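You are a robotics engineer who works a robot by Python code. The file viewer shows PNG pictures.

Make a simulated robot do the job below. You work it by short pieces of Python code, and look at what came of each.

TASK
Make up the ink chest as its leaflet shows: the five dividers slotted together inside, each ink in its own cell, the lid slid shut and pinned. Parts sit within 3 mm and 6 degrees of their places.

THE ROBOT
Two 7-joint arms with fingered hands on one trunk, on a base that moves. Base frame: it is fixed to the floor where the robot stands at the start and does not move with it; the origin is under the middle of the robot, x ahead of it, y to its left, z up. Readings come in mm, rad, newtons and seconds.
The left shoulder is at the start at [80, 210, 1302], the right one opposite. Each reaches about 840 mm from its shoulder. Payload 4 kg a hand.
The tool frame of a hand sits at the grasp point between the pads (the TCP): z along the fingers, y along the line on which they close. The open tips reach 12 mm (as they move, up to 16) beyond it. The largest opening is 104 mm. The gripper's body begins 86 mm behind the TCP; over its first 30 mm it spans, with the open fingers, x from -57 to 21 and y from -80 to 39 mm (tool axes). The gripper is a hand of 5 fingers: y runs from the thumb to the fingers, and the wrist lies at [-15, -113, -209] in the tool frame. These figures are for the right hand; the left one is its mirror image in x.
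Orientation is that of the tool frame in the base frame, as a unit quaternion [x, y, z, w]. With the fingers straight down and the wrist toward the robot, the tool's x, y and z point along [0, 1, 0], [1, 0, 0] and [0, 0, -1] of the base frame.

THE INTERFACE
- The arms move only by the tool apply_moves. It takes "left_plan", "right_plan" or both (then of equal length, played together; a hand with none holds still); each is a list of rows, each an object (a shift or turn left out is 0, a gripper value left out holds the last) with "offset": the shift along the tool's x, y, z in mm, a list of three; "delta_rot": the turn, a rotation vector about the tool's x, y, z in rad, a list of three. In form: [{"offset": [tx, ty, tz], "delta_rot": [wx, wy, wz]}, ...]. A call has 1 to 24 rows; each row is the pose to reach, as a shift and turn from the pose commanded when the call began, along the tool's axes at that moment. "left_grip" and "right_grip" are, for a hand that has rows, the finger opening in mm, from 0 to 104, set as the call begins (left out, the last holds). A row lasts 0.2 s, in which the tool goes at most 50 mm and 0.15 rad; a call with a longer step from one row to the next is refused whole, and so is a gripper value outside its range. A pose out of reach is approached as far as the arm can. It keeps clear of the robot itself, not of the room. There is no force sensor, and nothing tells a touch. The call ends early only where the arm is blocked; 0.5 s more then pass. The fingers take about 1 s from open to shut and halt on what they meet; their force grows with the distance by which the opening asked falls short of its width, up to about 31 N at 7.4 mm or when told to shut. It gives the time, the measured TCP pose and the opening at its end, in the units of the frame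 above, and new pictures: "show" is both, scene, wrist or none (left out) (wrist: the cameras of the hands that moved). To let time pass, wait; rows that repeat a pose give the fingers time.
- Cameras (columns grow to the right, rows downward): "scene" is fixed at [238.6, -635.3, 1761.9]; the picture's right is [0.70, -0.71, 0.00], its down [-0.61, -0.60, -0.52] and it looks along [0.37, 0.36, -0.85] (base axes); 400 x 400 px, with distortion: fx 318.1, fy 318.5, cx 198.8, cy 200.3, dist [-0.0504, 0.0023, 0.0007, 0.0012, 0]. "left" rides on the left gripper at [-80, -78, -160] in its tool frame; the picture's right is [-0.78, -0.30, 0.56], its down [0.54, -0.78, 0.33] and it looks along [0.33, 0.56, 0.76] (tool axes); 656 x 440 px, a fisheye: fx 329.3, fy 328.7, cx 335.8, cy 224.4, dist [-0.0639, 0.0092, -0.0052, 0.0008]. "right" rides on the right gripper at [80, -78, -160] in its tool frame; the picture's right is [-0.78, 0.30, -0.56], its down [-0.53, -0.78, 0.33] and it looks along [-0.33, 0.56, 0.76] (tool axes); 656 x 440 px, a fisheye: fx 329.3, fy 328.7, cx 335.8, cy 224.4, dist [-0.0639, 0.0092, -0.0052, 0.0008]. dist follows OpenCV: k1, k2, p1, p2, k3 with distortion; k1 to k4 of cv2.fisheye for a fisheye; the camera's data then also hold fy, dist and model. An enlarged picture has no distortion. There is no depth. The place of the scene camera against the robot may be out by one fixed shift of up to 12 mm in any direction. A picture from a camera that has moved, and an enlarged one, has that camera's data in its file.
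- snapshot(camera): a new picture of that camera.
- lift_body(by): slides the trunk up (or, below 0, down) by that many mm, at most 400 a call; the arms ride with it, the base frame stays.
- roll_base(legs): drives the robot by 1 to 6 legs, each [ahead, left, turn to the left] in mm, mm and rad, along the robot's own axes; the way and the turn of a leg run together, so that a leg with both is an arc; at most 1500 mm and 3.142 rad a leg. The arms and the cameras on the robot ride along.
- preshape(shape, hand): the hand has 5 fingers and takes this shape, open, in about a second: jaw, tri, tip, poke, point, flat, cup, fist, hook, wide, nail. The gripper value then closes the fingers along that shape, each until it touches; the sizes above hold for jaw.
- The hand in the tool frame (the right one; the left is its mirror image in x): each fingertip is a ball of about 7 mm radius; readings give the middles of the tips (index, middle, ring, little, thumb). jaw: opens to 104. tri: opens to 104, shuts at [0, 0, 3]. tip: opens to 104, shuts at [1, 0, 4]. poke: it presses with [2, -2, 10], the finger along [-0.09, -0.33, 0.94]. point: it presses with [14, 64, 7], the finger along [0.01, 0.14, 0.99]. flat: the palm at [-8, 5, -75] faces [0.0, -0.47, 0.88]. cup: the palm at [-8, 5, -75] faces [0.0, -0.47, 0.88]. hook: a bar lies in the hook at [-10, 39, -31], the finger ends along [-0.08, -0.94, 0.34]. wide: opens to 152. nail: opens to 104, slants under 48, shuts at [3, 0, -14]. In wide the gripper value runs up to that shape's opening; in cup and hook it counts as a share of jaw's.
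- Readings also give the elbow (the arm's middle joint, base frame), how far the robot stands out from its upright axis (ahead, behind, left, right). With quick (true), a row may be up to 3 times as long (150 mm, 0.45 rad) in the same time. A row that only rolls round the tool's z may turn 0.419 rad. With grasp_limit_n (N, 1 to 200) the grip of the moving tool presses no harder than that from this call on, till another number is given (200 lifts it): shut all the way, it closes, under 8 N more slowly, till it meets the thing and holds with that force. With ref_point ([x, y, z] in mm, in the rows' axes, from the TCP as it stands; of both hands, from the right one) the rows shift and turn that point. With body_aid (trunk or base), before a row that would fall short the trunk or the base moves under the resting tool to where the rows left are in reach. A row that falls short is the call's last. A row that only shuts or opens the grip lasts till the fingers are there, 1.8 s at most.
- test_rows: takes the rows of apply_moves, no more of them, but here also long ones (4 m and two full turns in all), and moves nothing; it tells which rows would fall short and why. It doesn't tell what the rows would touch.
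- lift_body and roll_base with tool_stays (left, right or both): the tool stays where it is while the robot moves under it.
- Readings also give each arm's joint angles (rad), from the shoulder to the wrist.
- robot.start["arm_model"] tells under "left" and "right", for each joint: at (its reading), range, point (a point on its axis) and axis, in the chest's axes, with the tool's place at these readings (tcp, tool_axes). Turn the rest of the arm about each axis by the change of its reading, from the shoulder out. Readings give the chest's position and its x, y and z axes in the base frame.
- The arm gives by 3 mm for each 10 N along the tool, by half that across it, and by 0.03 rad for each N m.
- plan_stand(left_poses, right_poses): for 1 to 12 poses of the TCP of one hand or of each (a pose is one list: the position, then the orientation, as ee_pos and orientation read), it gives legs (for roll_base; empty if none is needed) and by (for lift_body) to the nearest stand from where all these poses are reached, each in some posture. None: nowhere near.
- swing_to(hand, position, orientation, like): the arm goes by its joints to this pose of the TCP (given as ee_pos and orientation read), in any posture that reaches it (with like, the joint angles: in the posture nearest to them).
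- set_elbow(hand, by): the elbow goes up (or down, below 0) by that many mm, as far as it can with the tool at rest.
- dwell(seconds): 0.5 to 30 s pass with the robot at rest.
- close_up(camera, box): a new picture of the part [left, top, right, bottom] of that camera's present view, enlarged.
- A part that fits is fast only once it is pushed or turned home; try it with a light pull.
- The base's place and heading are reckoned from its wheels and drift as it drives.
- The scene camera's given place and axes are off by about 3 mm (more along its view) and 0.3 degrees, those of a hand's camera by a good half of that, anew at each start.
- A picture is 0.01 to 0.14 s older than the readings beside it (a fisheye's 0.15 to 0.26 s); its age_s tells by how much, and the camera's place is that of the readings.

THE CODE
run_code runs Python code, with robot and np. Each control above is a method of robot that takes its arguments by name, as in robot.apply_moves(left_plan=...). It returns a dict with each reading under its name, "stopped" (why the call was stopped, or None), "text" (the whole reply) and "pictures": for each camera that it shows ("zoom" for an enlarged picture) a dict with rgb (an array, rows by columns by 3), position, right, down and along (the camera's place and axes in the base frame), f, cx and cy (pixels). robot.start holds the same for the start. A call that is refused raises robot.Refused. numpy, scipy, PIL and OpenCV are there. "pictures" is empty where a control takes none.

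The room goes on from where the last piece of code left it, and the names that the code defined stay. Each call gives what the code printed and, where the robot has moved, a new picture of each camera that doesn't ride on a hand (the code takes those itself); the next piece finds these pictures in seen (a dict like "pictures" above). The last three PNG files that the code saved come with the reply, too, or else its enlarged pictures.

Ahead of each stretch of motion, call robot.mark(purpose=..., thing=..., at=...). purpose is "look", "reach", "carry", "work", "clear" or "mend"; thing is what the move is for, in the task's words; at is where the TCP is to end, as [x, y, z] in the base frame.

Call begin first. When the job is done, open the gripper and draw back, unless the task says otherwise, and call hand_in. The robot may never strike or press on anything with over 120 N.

Request:
begin()

```text
The code runs in /workdir/runs/start0.
time: 0.0
left_ee_pos: [550.6, -4.0, 1125.7]
left_orientation: [0.707, 0.707, -0.001, -0.001]
left_finger_gap: 103.7
left_shape: jaw
left_fingertips: [[-6.8, 58.6, 3.1], [11.3, 58.7, 3.8], [28.0, 60.4, -0.4], [43.0, 56.5, -18.9], [-0.1, -59.4, 2.1]]
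left_joint angles: [-0.459, 0.899, -0.077, 1.52, -0.257, -1.834, 0.384]
left_elbow: [277.6, 111.3, 1100.0]
right_ee_pos: [364.7, -332.8, 1055.1]
right_orientation: [0.707, 0.708, 0.0, 0.0]
right_finger_gap: 103.6
right_shape: jaw
right_fingertips: [[6.0, 58.2, 3.0], [-11.8, 58.3, 3.8], [-27.6, 58.8, 0.3], [-43.4, 56.9, -19.3], [-0.6, -59.2, 2.1]]
right_joint angles: [0.41, 0.284, 0.298, 2.258, 0.358, -1.997, -0.478]
right_elbow: [143.1, -231.7, 1008.9]
trunk travel left (down, up): [-677.0, 163.0]
robot x, y, heading: [2.2, 0.7, -0.006]
stands out: [626.0, 270.0, 295.0, 395.0]
chest position: [2.4, 0.1, 1301.2]
chest axes: [[1.0, 0.0, -0.0023], [0.0, 1.0, 0.0009], [0.0023, -0.0009, 1.0]]
at 0 s; pictures: scene
```

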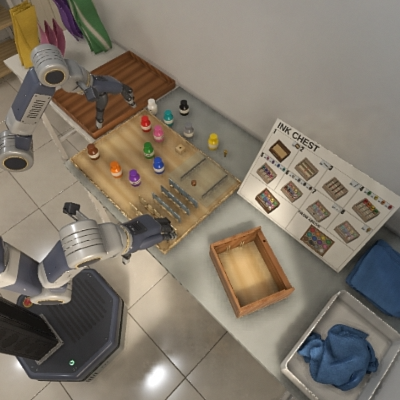

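```python
print(robot.start.keys())
import PIL.Image as I
def save(p,name): I.fromarray(p['rgb']).save(name)
r=robot.close_up(camera='scene',box=[235,110,400,275]); z1=r['pictures']['zoom']; save(z1,'leaf.png'); print({k:v for k,v in z1.items() if k!='rgb'}, z1['rgb'].shape)
r=robot.close_up(camera='scene',box=[70,85,245,260]); z2=r['pictures']['zoom']; save(z2,'parts.png')
r=robot.close_up(camera='scene',box=[195,215,305,325]); z3=r['pictures']['zoom']; save(z3,'chest.png')
print(r['text'])
print(robot.start['arm_model'])
```

```text
dict_keys(['stopped', 'text', 'time', 'left_ee_pos', 'left_orientation', 'left_finger_gap', 'left_shape', 'left_fingertips', 'left_joint angles', 'left_elbow', 'right_ee_pos', 'right_orientation', 'right_finger_gap', 'right_shape', 'right_fingertips', 'right_joint angles', 'right_elbow', 'trunk travel left (down, up)', 'robot x, y, heading', 'stands out', 'chest position', 'chest axes', 'pictures', 'arm_model'])
{'position': array([ 238.6, -635.3, 1761.9]), 'right': array([ 0.7008, -0.7133,  0.    ]), 'down': array([-0.6096, -0.5989, -0.5193]), 'along': array([ 0.3704,  0.364 , -0.8546]), 'f': 750.2, 'cx': -85.6, 'cy': 219.1, 'age_s': 0.044} (400, 400, 3)
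3.59 times; it has an f, cx and cy of its own
{'left': {'at': [-0.45902, 0.89832, -0.07697, 1.52053, -0.25569, -1.83434, 0.38327], 'range': [[-1.8675, 1.8675], [-1.15192, 2.16421], [-2.56563, 2.56563], [0.03491, 2.56563], [-2.86234, 2.86234], [-2.00713, 2.00713], [-3.00197, 3.00197]], 'point': [[76.8, 211.2, 70.1], [77.0, 211.2, 0.1], [140.2, 179.9, -55.8], [277.4, 113.9, -201.9], [317.2, 85.9, -116.7], [430.6, 12.4, 36.1], [472.9, 12.3, -19.6]], 'axis': [[-0.0023, 0.0009, 1.0], [-0.4431, -0.8965, -0.0002], [-0.7027, 0.3471, 0.621], [-0.4845, -0.8727, -0.0604], [-0.5556, 0.3604, -0.7493], [-0.2978, -0.9277, -0.2253], [-0.6047, 0.0007, 0.7965]], 'slides': [False, False, False, False, False, False, False], 'tcp': [544.8, -2.8, -172.7], 'tool_axes': [[-0.0001, 1.0, -0.0009], [1.0, 0.0001, 0.0036], [0.0036, -0.0009, -1.0]]}, 'right': {'at': [0.41033, 0.28519, 0.29775, 2.25881, 0.35849, -1.99683, -0.47839], 'range': [[-1.8675, 1.8675], [-1.15192, 2.16421], [-2.56563, 2.56563], [0.03491, 2.56563], [-2.86234, 2.86234], [-2.00713, 2.00713], [-3.00197, 3.00197]], 'point': [[76.8, -208.8, 70.5], [77.0, -208.8, 0.5], [100.4, -219.0, -85.8], [140.6, -230.1, -292.6], [165.2, -260.4, -202.7], [245.5, -345.8, -35.8], [287.8, -345.9, -91.5]], 'axis': [[0.0023, -0.0009, -1.0], [-0.3989, -0.917, -0.0001], [0.2602, -0.1131, -0.9589], [-0.6393, -0.7644, -0.0833], [0.3938, -0.4186, 0.8184], [-0.367, -0.8879, -0.2775], [0.6046, -0.001, -0.7965]], 'slides': [False, False, False, False, False, False, False], 'tcp': [359.7, -331.1, -244.6], 'tool_axes': [[0.0004, 1.0, -0.0009], [1.0, -0.0004, 0.0035], [0.0035, -0.0009, -1.0]]}}
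at 0 s; pictures: leaf.png, parts.png, chest.png
```

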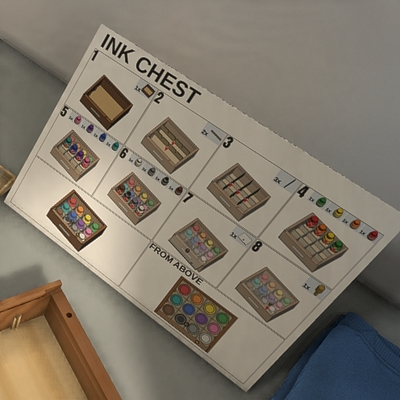

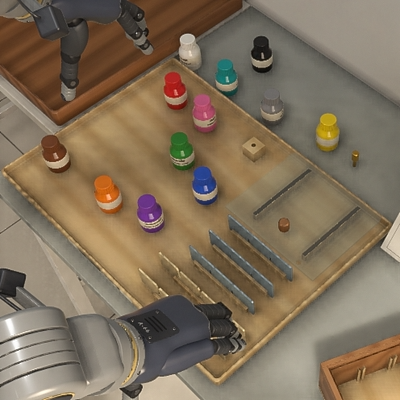

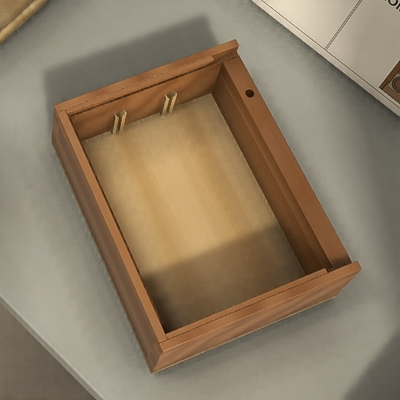

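```python
def zoom(box,cam='scene',name=None,scale=2):
    r=robot.close_up(camera=cam,box=[int(round(b)) for b in box]); z=r['pictures']['zoom']
    if name:
        im=I.fromarray(z['rgb']); im=im.resize((im.width*scale,im.height*scale),I.LANCZOS); im.save(name)
    return z
a=zoom([250,130,316,196],name='a.png')
b=zoom([315,160,385,230],name='b.png')
c=zoom([288,205,354,271],name='c.png')
```

```text
at 0 s; pictures: a.png, b.png, c.png
```

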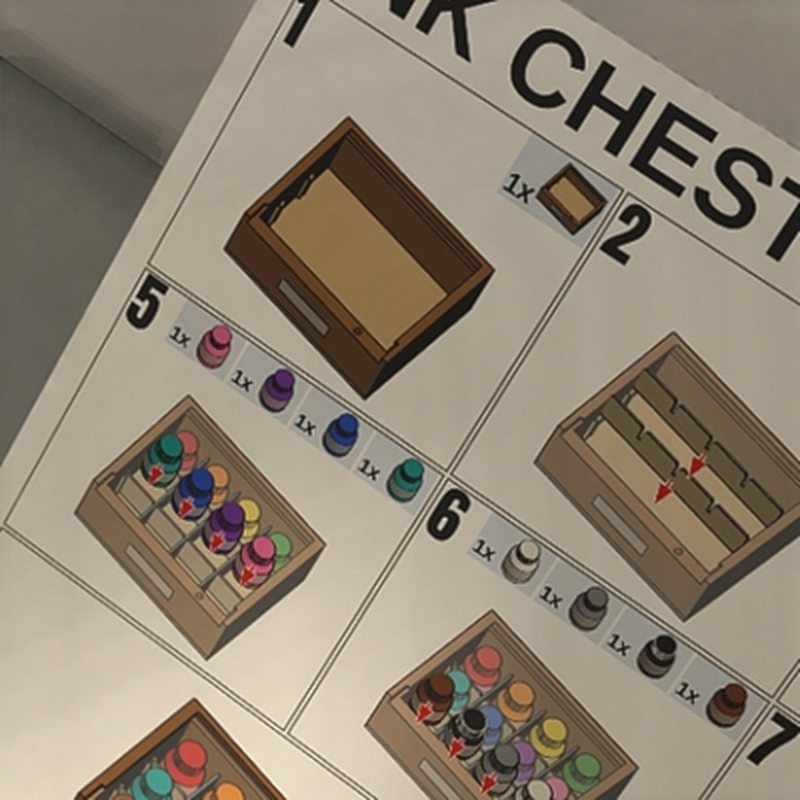

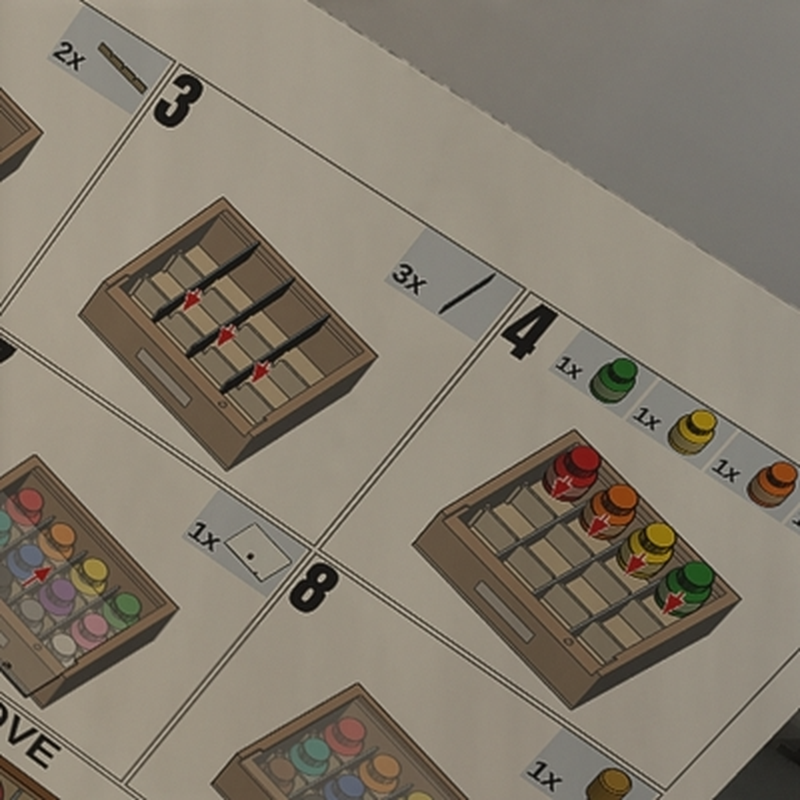

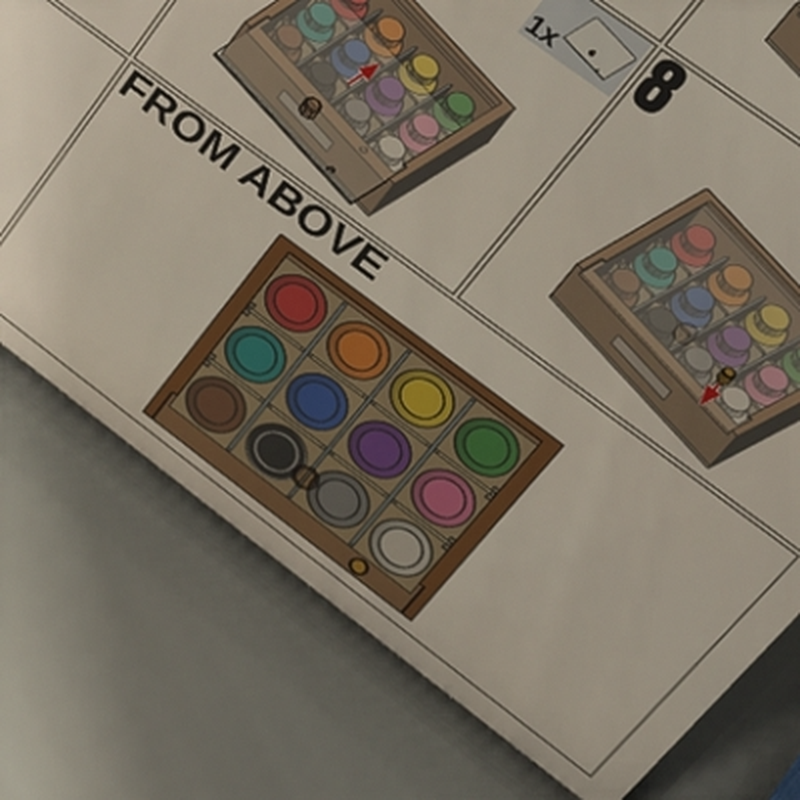

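```python
a=zoom([242,180,308,246],name='a.png')
b=zoom([290,145,356,211],name='b.png')
c=zoom([320,190,386,256],name='c.png')
```

```text
at 0 s; pictures: a.png, b.png, c.png
```

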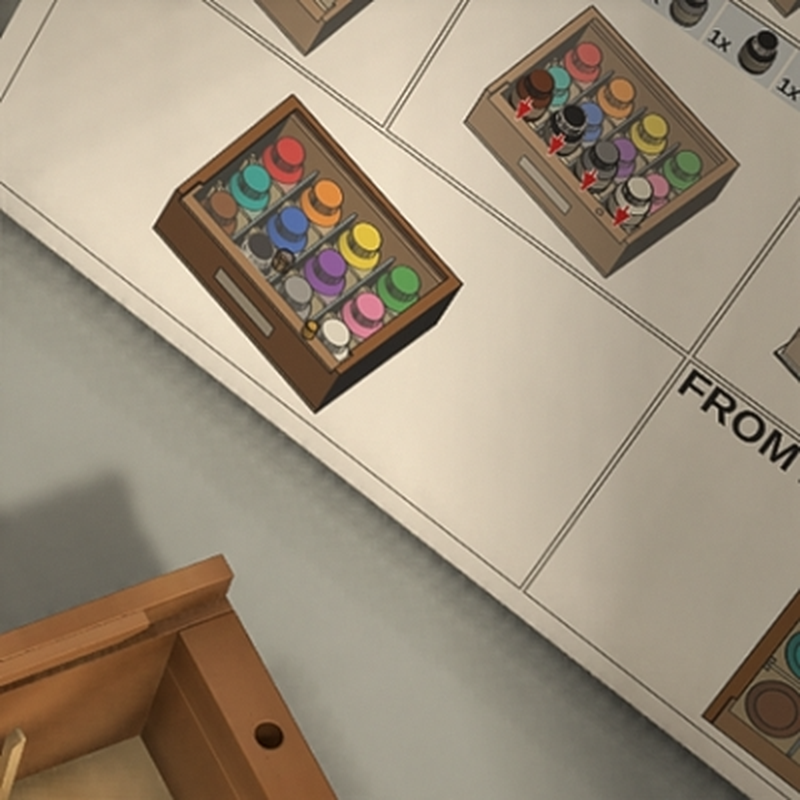

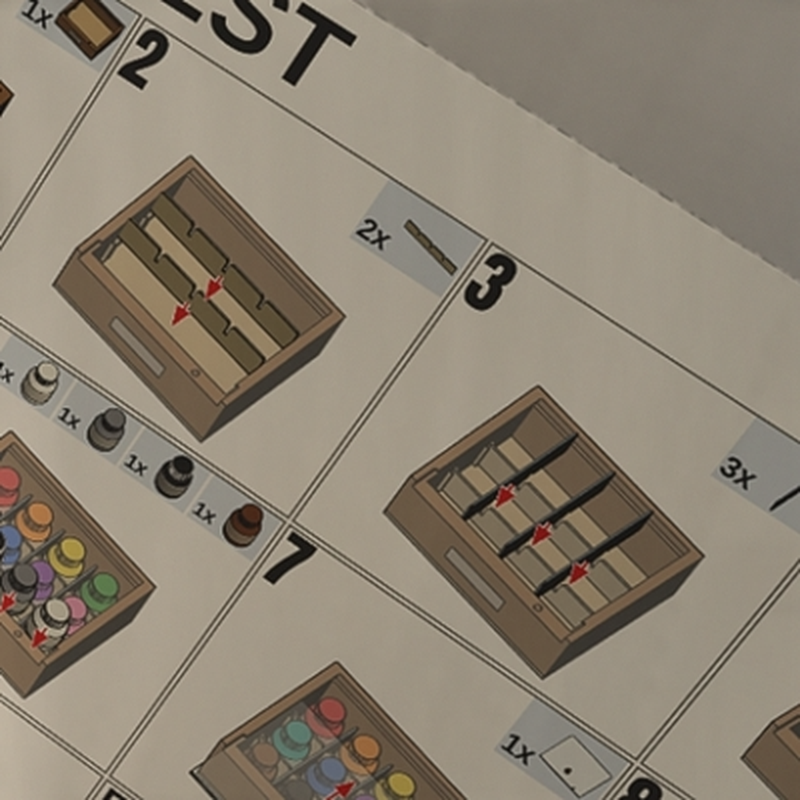

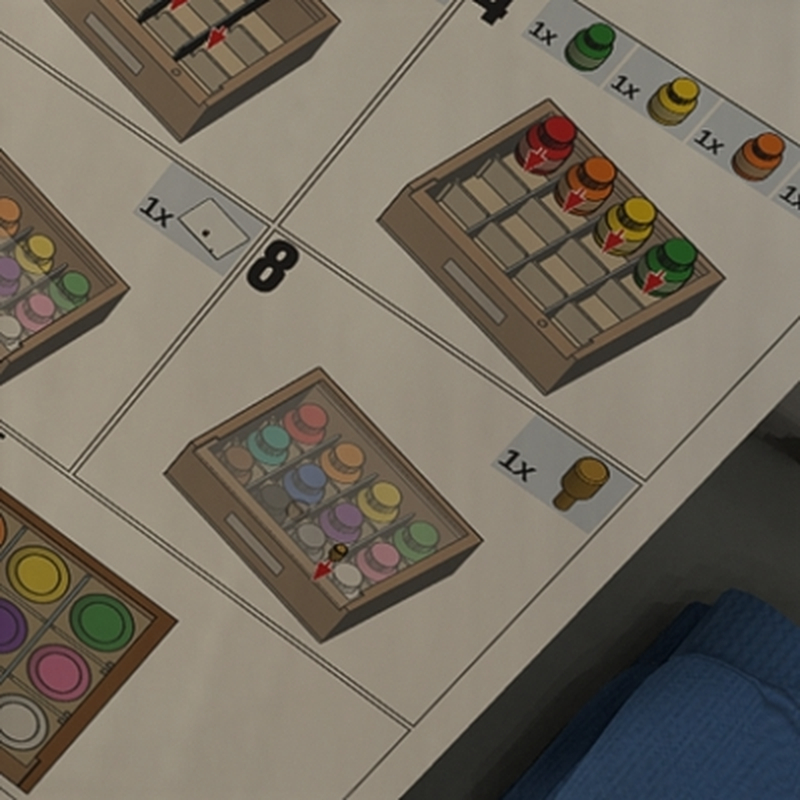

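```python
a=zoom([125,170,200,245],name='a.png')
b=zoom([168,138,240,210],name='b.png')
c=zoom([135,90,205,160],name='c.png')
```

```text
at 0 s; pictures: a.png, b.png, c.png
```

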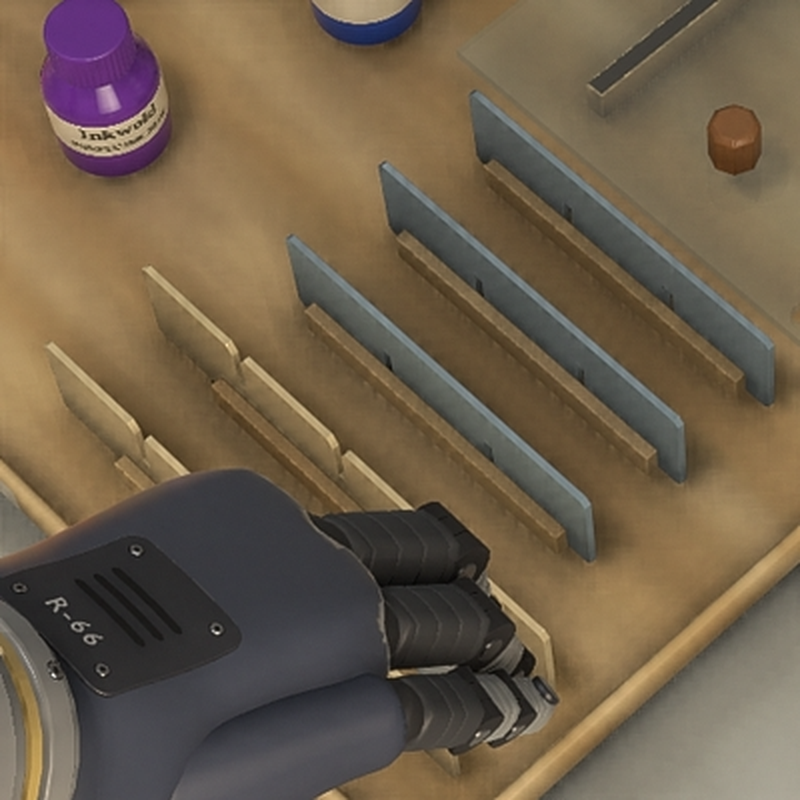

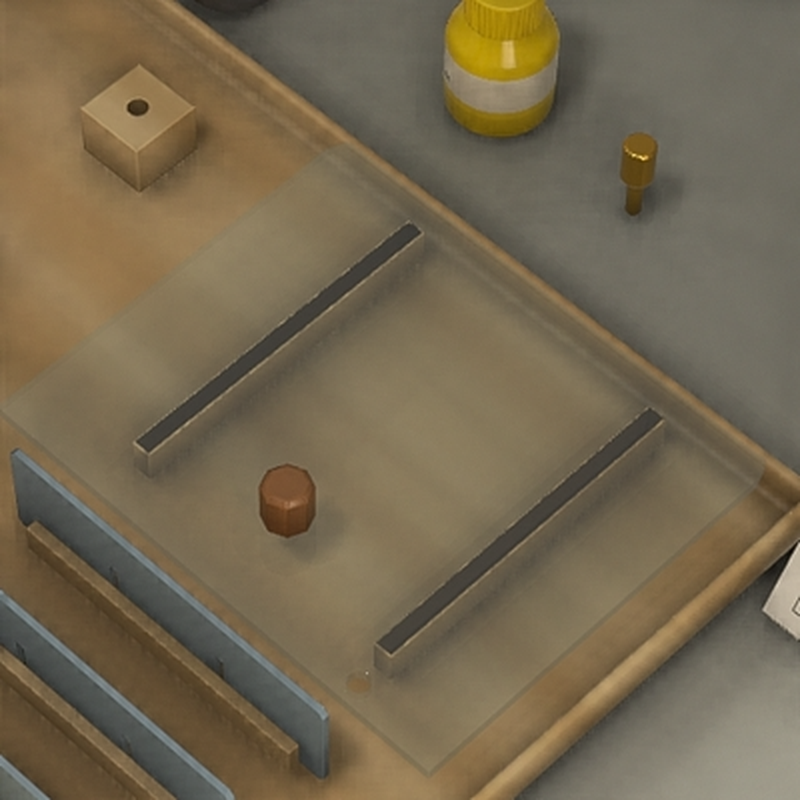

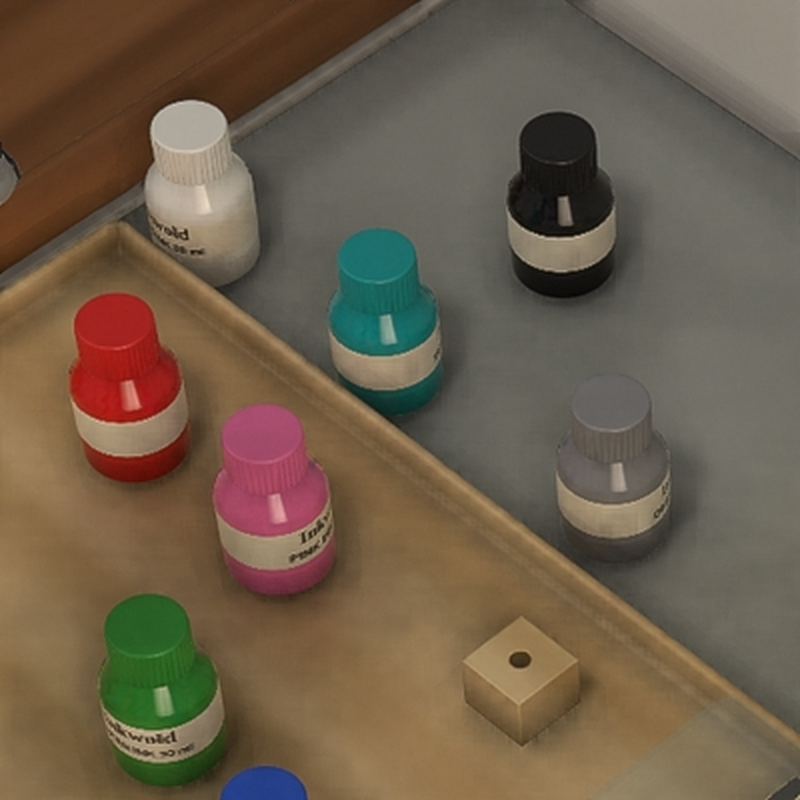

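```python
L0=robot.snapshot(camera='left')['pictures']['left']; R0=robot.snapshot(camera='right')['pictures']['right']; S0=robot.snapshot(camera='scene')['pictures']['scene']
def sv(p,name,scale=2):
    im=I.fromarray(p['rgb']); im.resize((int(im.width*scale),int(im.height*scale)),I.LANCZOS).save(name)
sv(L0,'a.png');sv(R0,'b.png');sv(S0,'c.png',3)
for p in (L0,R0,S0): print({k:v for k,v in p.items() if k!='rgb'})
```

```text
{'position': array([ 472.7,  -84.7, 1286. ]), 'right': array([-0.2957, -0.7756, -0.5577]), 'down': array([-0.7761,  0.5354, -0.3331]), 'along': array([ 0.557 ,  0.3344, -0.7602]), 'f': 329.3, 'cx': 335.8, 'cy': 224.4, 'fy': 328.7, 'dist': array([-0.0639,  0.0092, -0.0052,  0.0008]), 'model': 'fisheye', 'age_s': 0.241}
{'position': array([ 287.1, -253. , 1216.2]), 'right': array([ 0.2965, -0.7773,  0.5549]), 'down': array([-0.7763, -0.5346, -0.3342]), 'along': array([ 0.5563, -0.3318, -0.7619]), 'f': 329.3, 'cx': 335.8, 'cy': 224.4, 'fy': 328.7, 'dist': array([-0.0639,  0.0092, -0.0052,  0.0008]), 'model': 'fisheye', 'age_s': 0.193}
{'position': array([ 238.6, -635.3, 1761.9]), 'right': array([ 0.7008, -0.7133,  0.    ]), 'down': array([-0.6096, -0.5989, -0.5193]), 'along': array([ 0.3704,  0.364 , -0.8546]), 'f': 318.1, 'cx': 198.8, 'cy': 200.3, 'fy': 318.5, 'dist': array([-0.0504,  0.0023,  0.0007,  0.0012,  0.    ]), 'model': 'radial', 'age_s': 0.044}
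at 0 s; pictures: a.png, b.png, c.png
```

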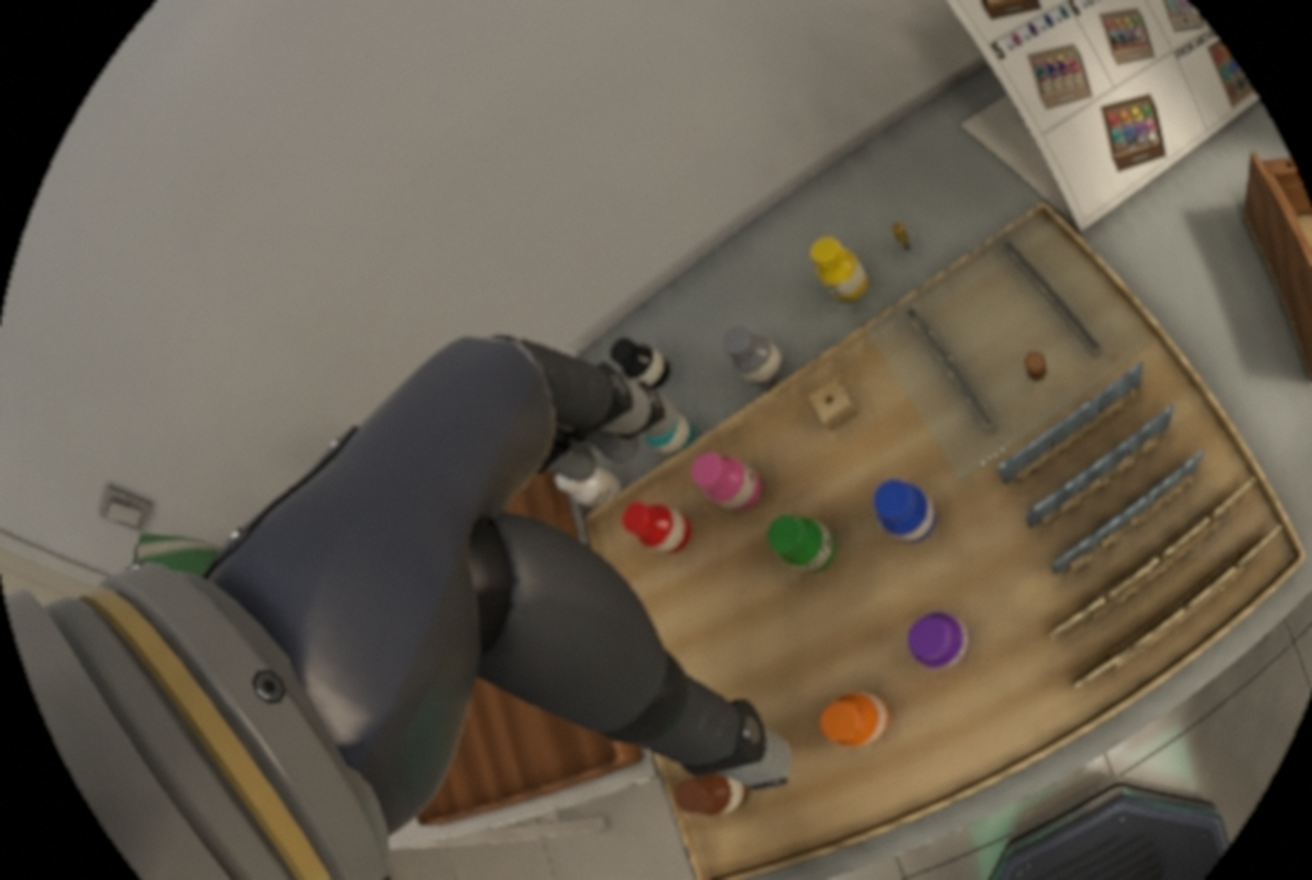

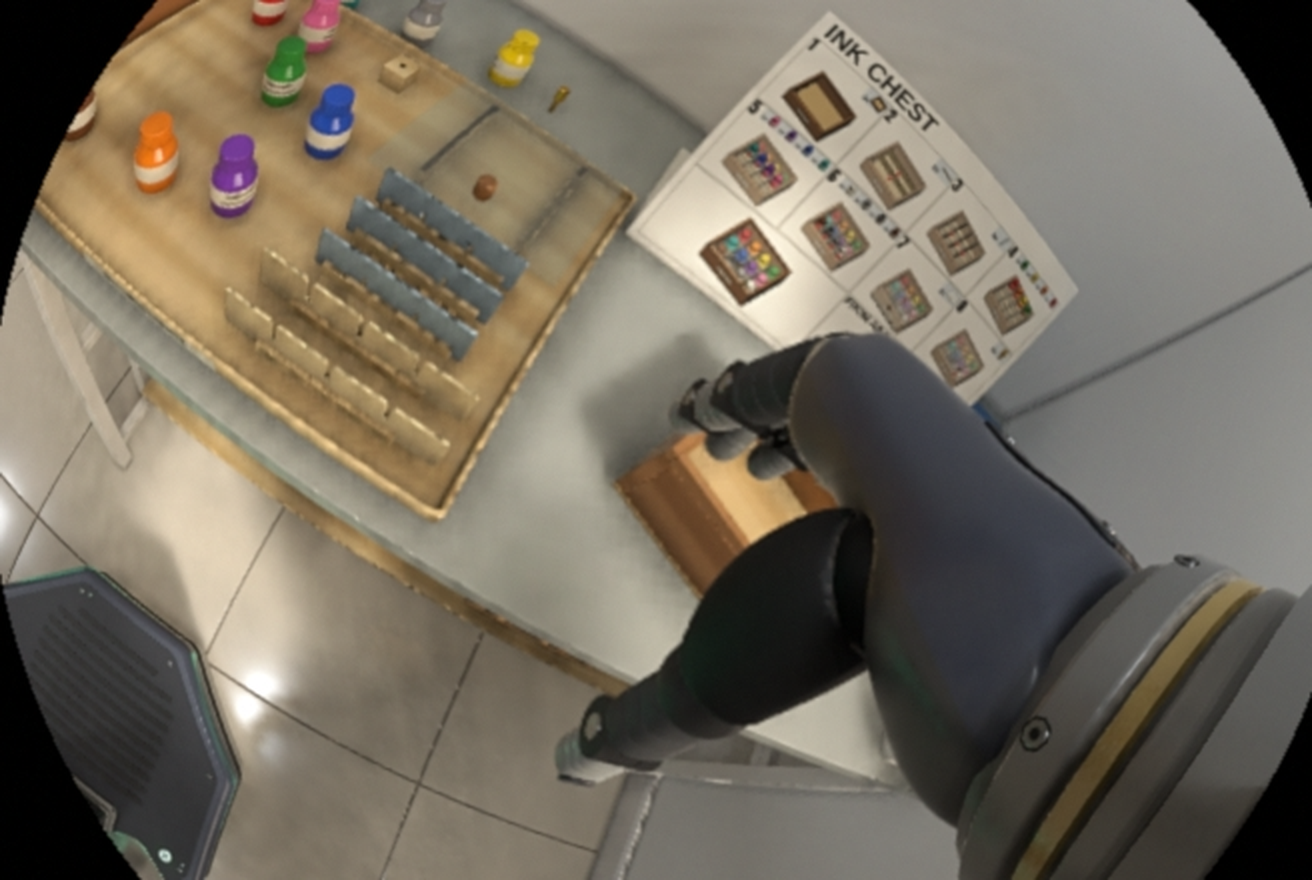

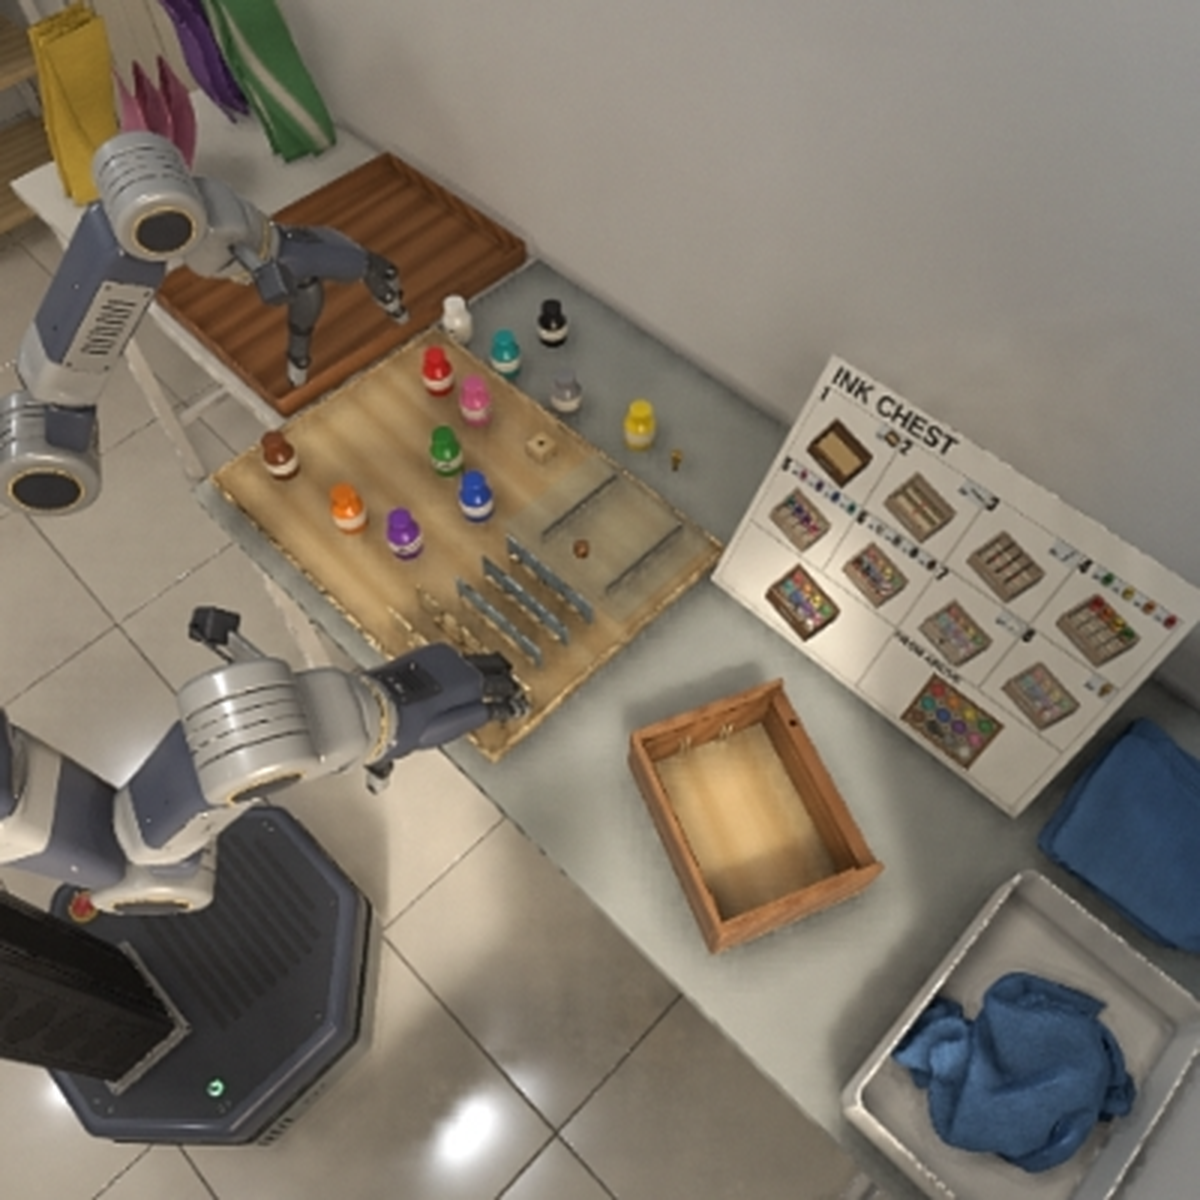

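```python
src='''
import numpy as np, cv2, PIL.Image as I, PIL.ImageDraw as D
from scipy.spatial.transform import Rotation as Rot
from scipy.optimize import least_squares
def Rm(p): return np.array([p['right'],p['down'],p['along']],float)
def proj(p,X):
    X=np.asarray(X,float); c=(X-p['position'])@Rm(p).T
    x=c[...,0]/c[...,2]; y=c[...,1]/c[...,2]
    m=p.get('model'); fy=p.get('fy',p['f'])
    if m=='fisheye':
        r=np.hypot(c[...,0],c[...,1]); th=np.arctan2(r,c[...,2]); k=p['dist']
        td=th*(1+k[0]*th**2+k[1]*th**4+k[2]*th**6+k[3]*th**8); x=c[...,0]/r*td; y=c[...,1]/r*td
    elif m=='radial':
        k1,k2,p1,p2,k3=p['dist']; r2=x*x+y*y; s=1+k1*r2+k2*r2**2+k3*r2**3
        x,y=x*s+2*p1*x*y+p2*(r2+2*x*x), y*s+p1*(r2+2*y*y)+2*p2*x*y
    return np.stack([p['f']*x+p['cx'],fy*y+p['cy']],-1)
def ray(p,u,v):
    m=p.get('model'); fy=p.get('fy',p['f'])
    K=np.array([[p['f'],0,p['cx']],[0,fy,p['cy']],[0,0,1.]]); pt=np.array([[[u,v]]],float)
    if m=='fisheye': x,y=cv2.fisheye.undistortPoints(pt,K,np.array(p['dist'],float))[0,0]
    elif m=='radial': x,y=cv2.undistortPoints(pt,K,np.array(p['dist'],float))[0,0]
    else: x,y=(u-p['cx'])/p['f'],(v-p['cy'])/fy
    d=np.array([x,y,1.])@Rm(p); return d/np.linalg.norm(d)
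def onz(p,u,v,z):
    d=ray(p,u,v); return p['position']+d*(z-p['position'][2])/d[2]
def tri(obs):
    A=np.zeros((3,3));b=np.zeros(3)
    for p,u,v in obs:
        d=ray(p,u,v); M=np.eye(3)-np.outer(d,d); A+=M; b+=M@p['position']
    X=np.linalg.solve(A,b)
    return X,[float(np.linalg.norm(np.cross(X-p['position'],ray(p,u,v)))) for p,u,v in obs]
def up(u,v,s=2): return (u+.5)/s-.5,(v+.5)/s-.5
'''
open('h.py','w').write(src); exec(src)
np.set_printoptions(precision=1,suppress=True,linewidth=160)
ZS1=zoom([120,165,205,250],name='a.png')
ZR1=zoom([100,70,280,250],'right',name='b.png')
ZL1=zoom([480,170,656,360],'left',name='c.png')
for p in (ZS1,ZR1,ZL1): print(p['rgb'].shape,{k:v for k,v in p.items() if k!='rgb'})
```

```text
(400, 400, 3) {'position': array([ 238.6, -635.3, 1761.9]), 'right': array([ 0.7, -0.7,  0. ]), 'down': array([-0.6, -0.6, -0.5]), 'along': array([ 0.4,  0.4, -0.9]), 'f': 1490.0, 'cx': 370.9, 'cy': 166.1, 'age_s': 0.044}
(656, 656, 3) {'position': array([ 287.1, -253. , 1216.2]), 'right': array([ 0.3, -0.8,  0.6]), 'down': array([-0.8, -0.5, -0.3]), 'along': array([ 0.6, -0.3, -0.8]), 'f': 744.6, 'cx': 783.9, 'cy': 547.9, 'age_s': 0.193}
(656, 656, 3) {'position': array([ 472.7,  -84.7, 1286. ]), 'right': array([-0.3, -0.8, -0.6]), 'down': array([-0.8,  0.5, -0.3]), 'along': array([ 0.6,  0.3, -0.8]), 'f': 268.8, 'cx': 79.6, 'cy': 79.6, 'age_s': 0.241}
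at 0 s; pictures: a.png, b.png, c.png
```

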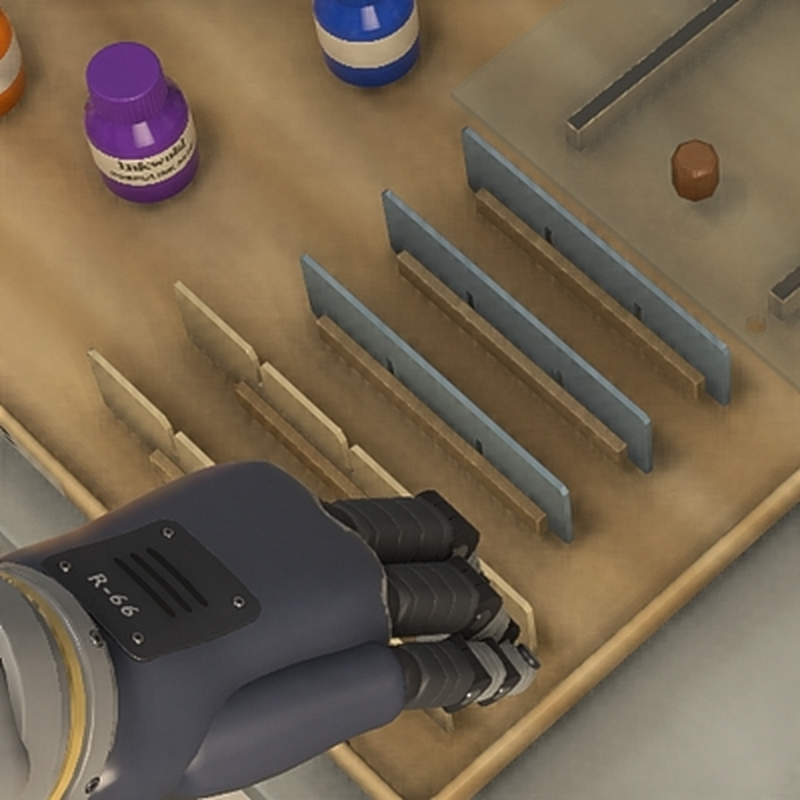

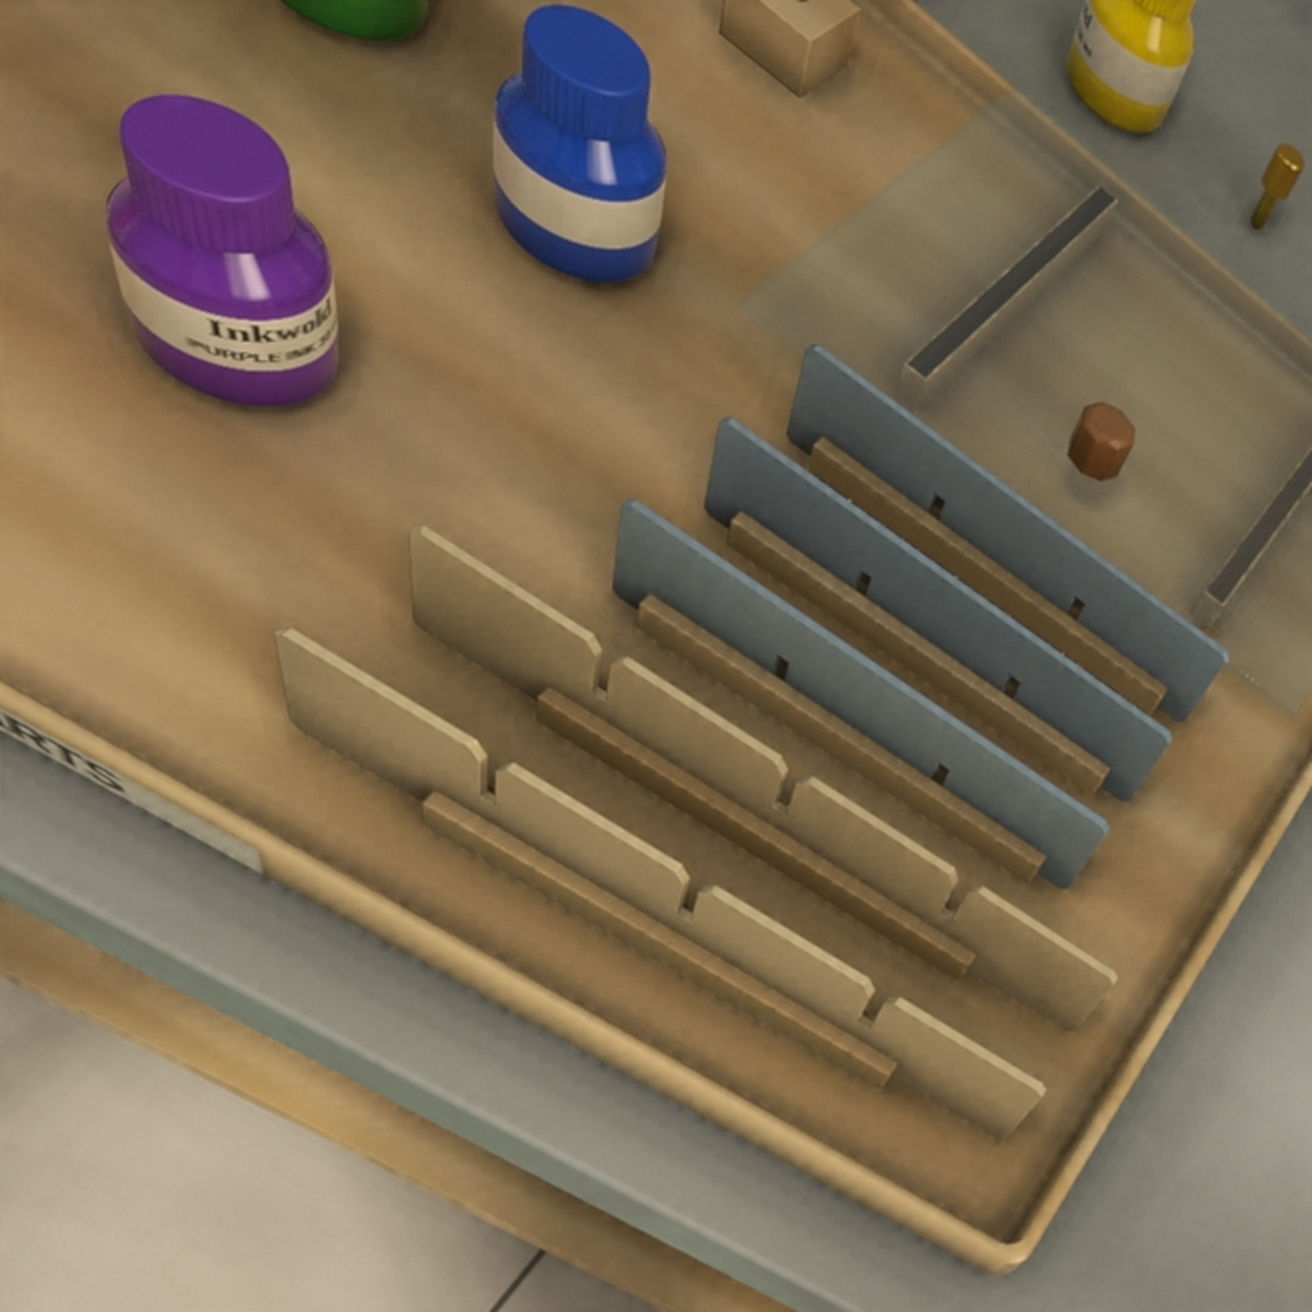

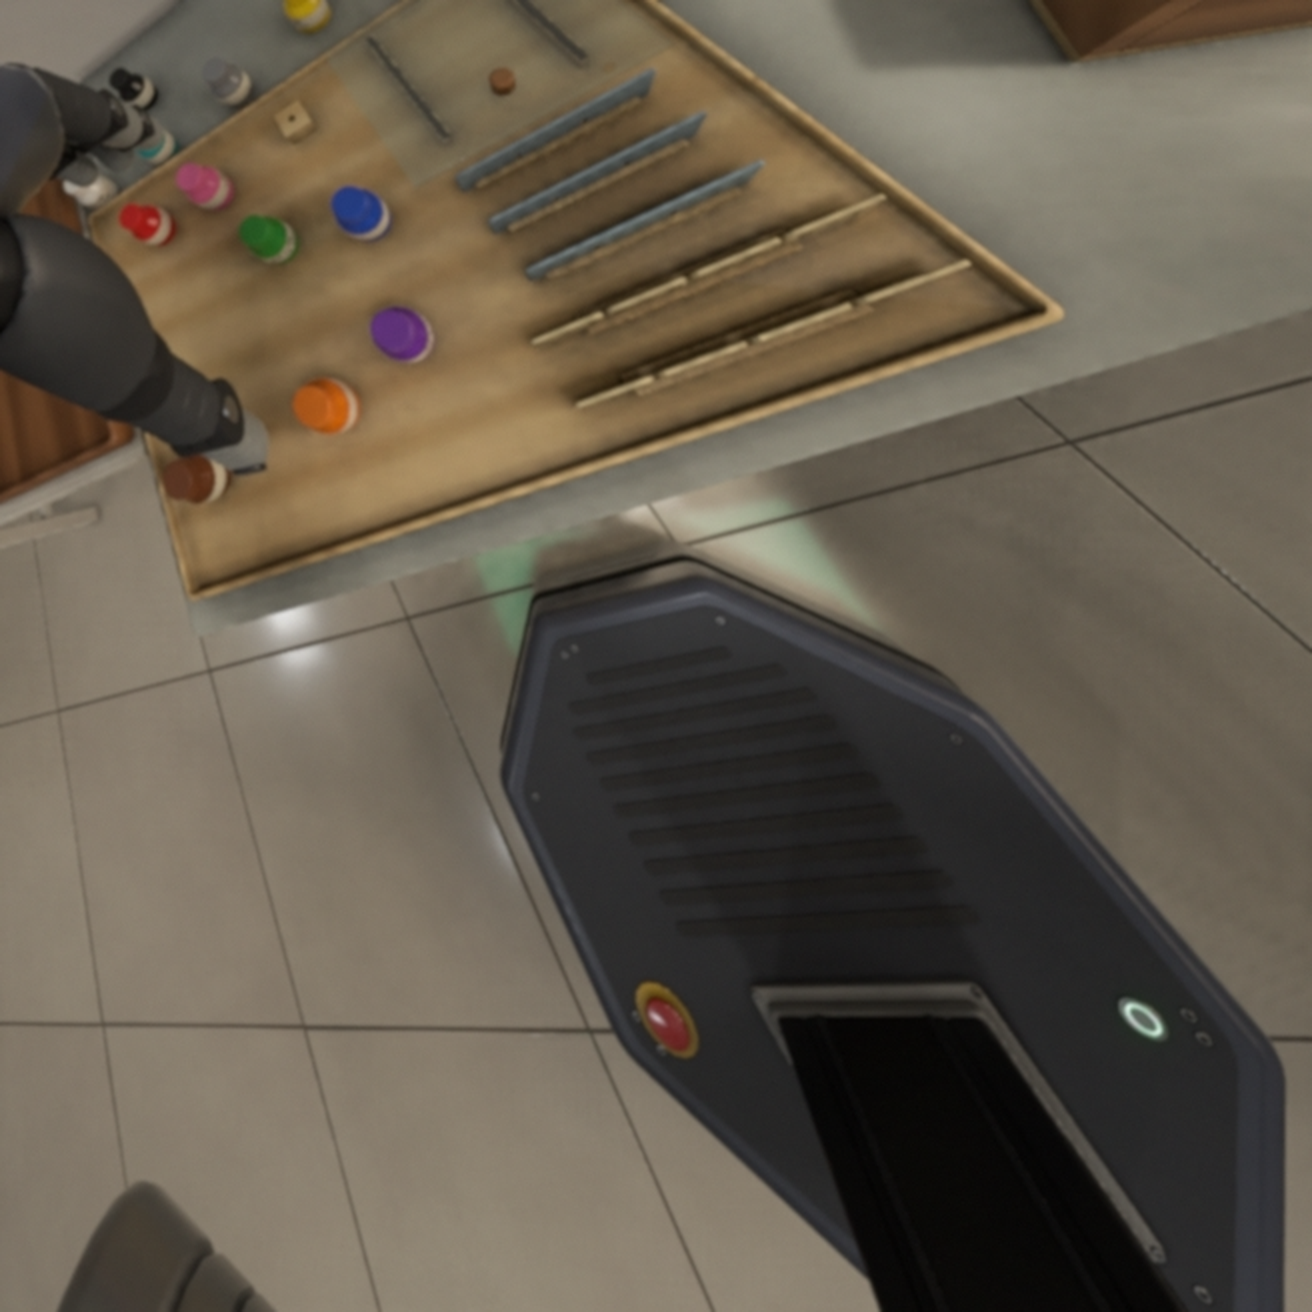

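```python
def T3(l,r,s):
    obs=[]
    if l: obs.append((L0,*up(*l)))
    if r: obs.append((R0,*up(*r)))
    if s: obs.append((S0,*up(*s,3)))
    return tri(obs)
print(T3((828,398),(403,66),(541,441)))
print(T3((828,398),(403,66),None))
print(T3((1035,364),(485,186),(582,548)))
print(T3((1035,364),(485,186),None))
print('pin',T3((900,232),(562,94),(677,456)))
print('tray corner',T3((1299,555),(438,516),(495,760)),T3((1044,206),(634,195),(722,545)))
print('chest', T3((1254,157),None,(779,681)), T3(None,(618,484),(633,735)))
def zat(cam,P,X,half,name=None,scale=2):
    # P: a picture with the camera's present data (raw)
    X=np.asarray(X,float); d=X-P['position']; d/=np.linalg.norm(d)
    a=np.cross(d,P['down']); a/=np.linalg.norm(a); b=np.cross(d,a)
    uv=proj(P,np.array([X+half*(s*a+t*b) for s,t in ((1,0),(-1,0),(0,1),(0,-1))]))
    H,W=P['rgb'].shape[:2]
    lo=uv.min(0); hi=uv.max(0); c=(lo+hi)/2; h=max(hi-lo)/2
    box=[max(0,c[0]-h),max(0,c[1]-h),min(W,c[0]+h),min(H,c[1]+h)]
    return zoom(box,cam,name,scale)
```

```text
(array([755.6, -28.8, 836.7]), [2.5421822639566405, 3.877290837156241, 5.02558414411315])
(array([757.5, -29.4, 831.7]), [1.8129831835266352, 1.8129831835266532])
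(array([ 674.1, -181.7,  842.9]), [2.034448314668392, 3.171000340616484, 2.8663299232143804])
(array([ 674.3, -182.6,  840.3]), [2.149168507144237, 2.1491685071439948])
pin (array([ 858.3, -165.6,  835.6]), [2.261321285290518, 2.920693690386586, 4.229366380367493])
tray corner (array([ 433. , -292.7,  816.5]), [2.3576872351743052, 2.530622371758593, 0.7128242144847278]) (array([ 798.5, -290.6,  827.9]), [2.3625776334846424, 3.2332451911665876, 4.8092708855892266])
chest (array([ 675.5, -462.8,  893.6]), [1.4748703551171605, 1.4748703551173523]) (array([ 535. , -387.8,  830.2]), [17.014718021474796, 17.014718021474632])
at 0 s; pictures: none, as the robot has not moved
```

```python
ZC1=zoom([205,220,272,287],name='a.png',scale=3)
ZC2=zoom([230,255,297,322],name='b.png',scale=3)
ZC3=zoom([295,195,425,325],'right',name='c.png')
```

```text
at 0 s; pictures: a.png, b.png, c.png
```

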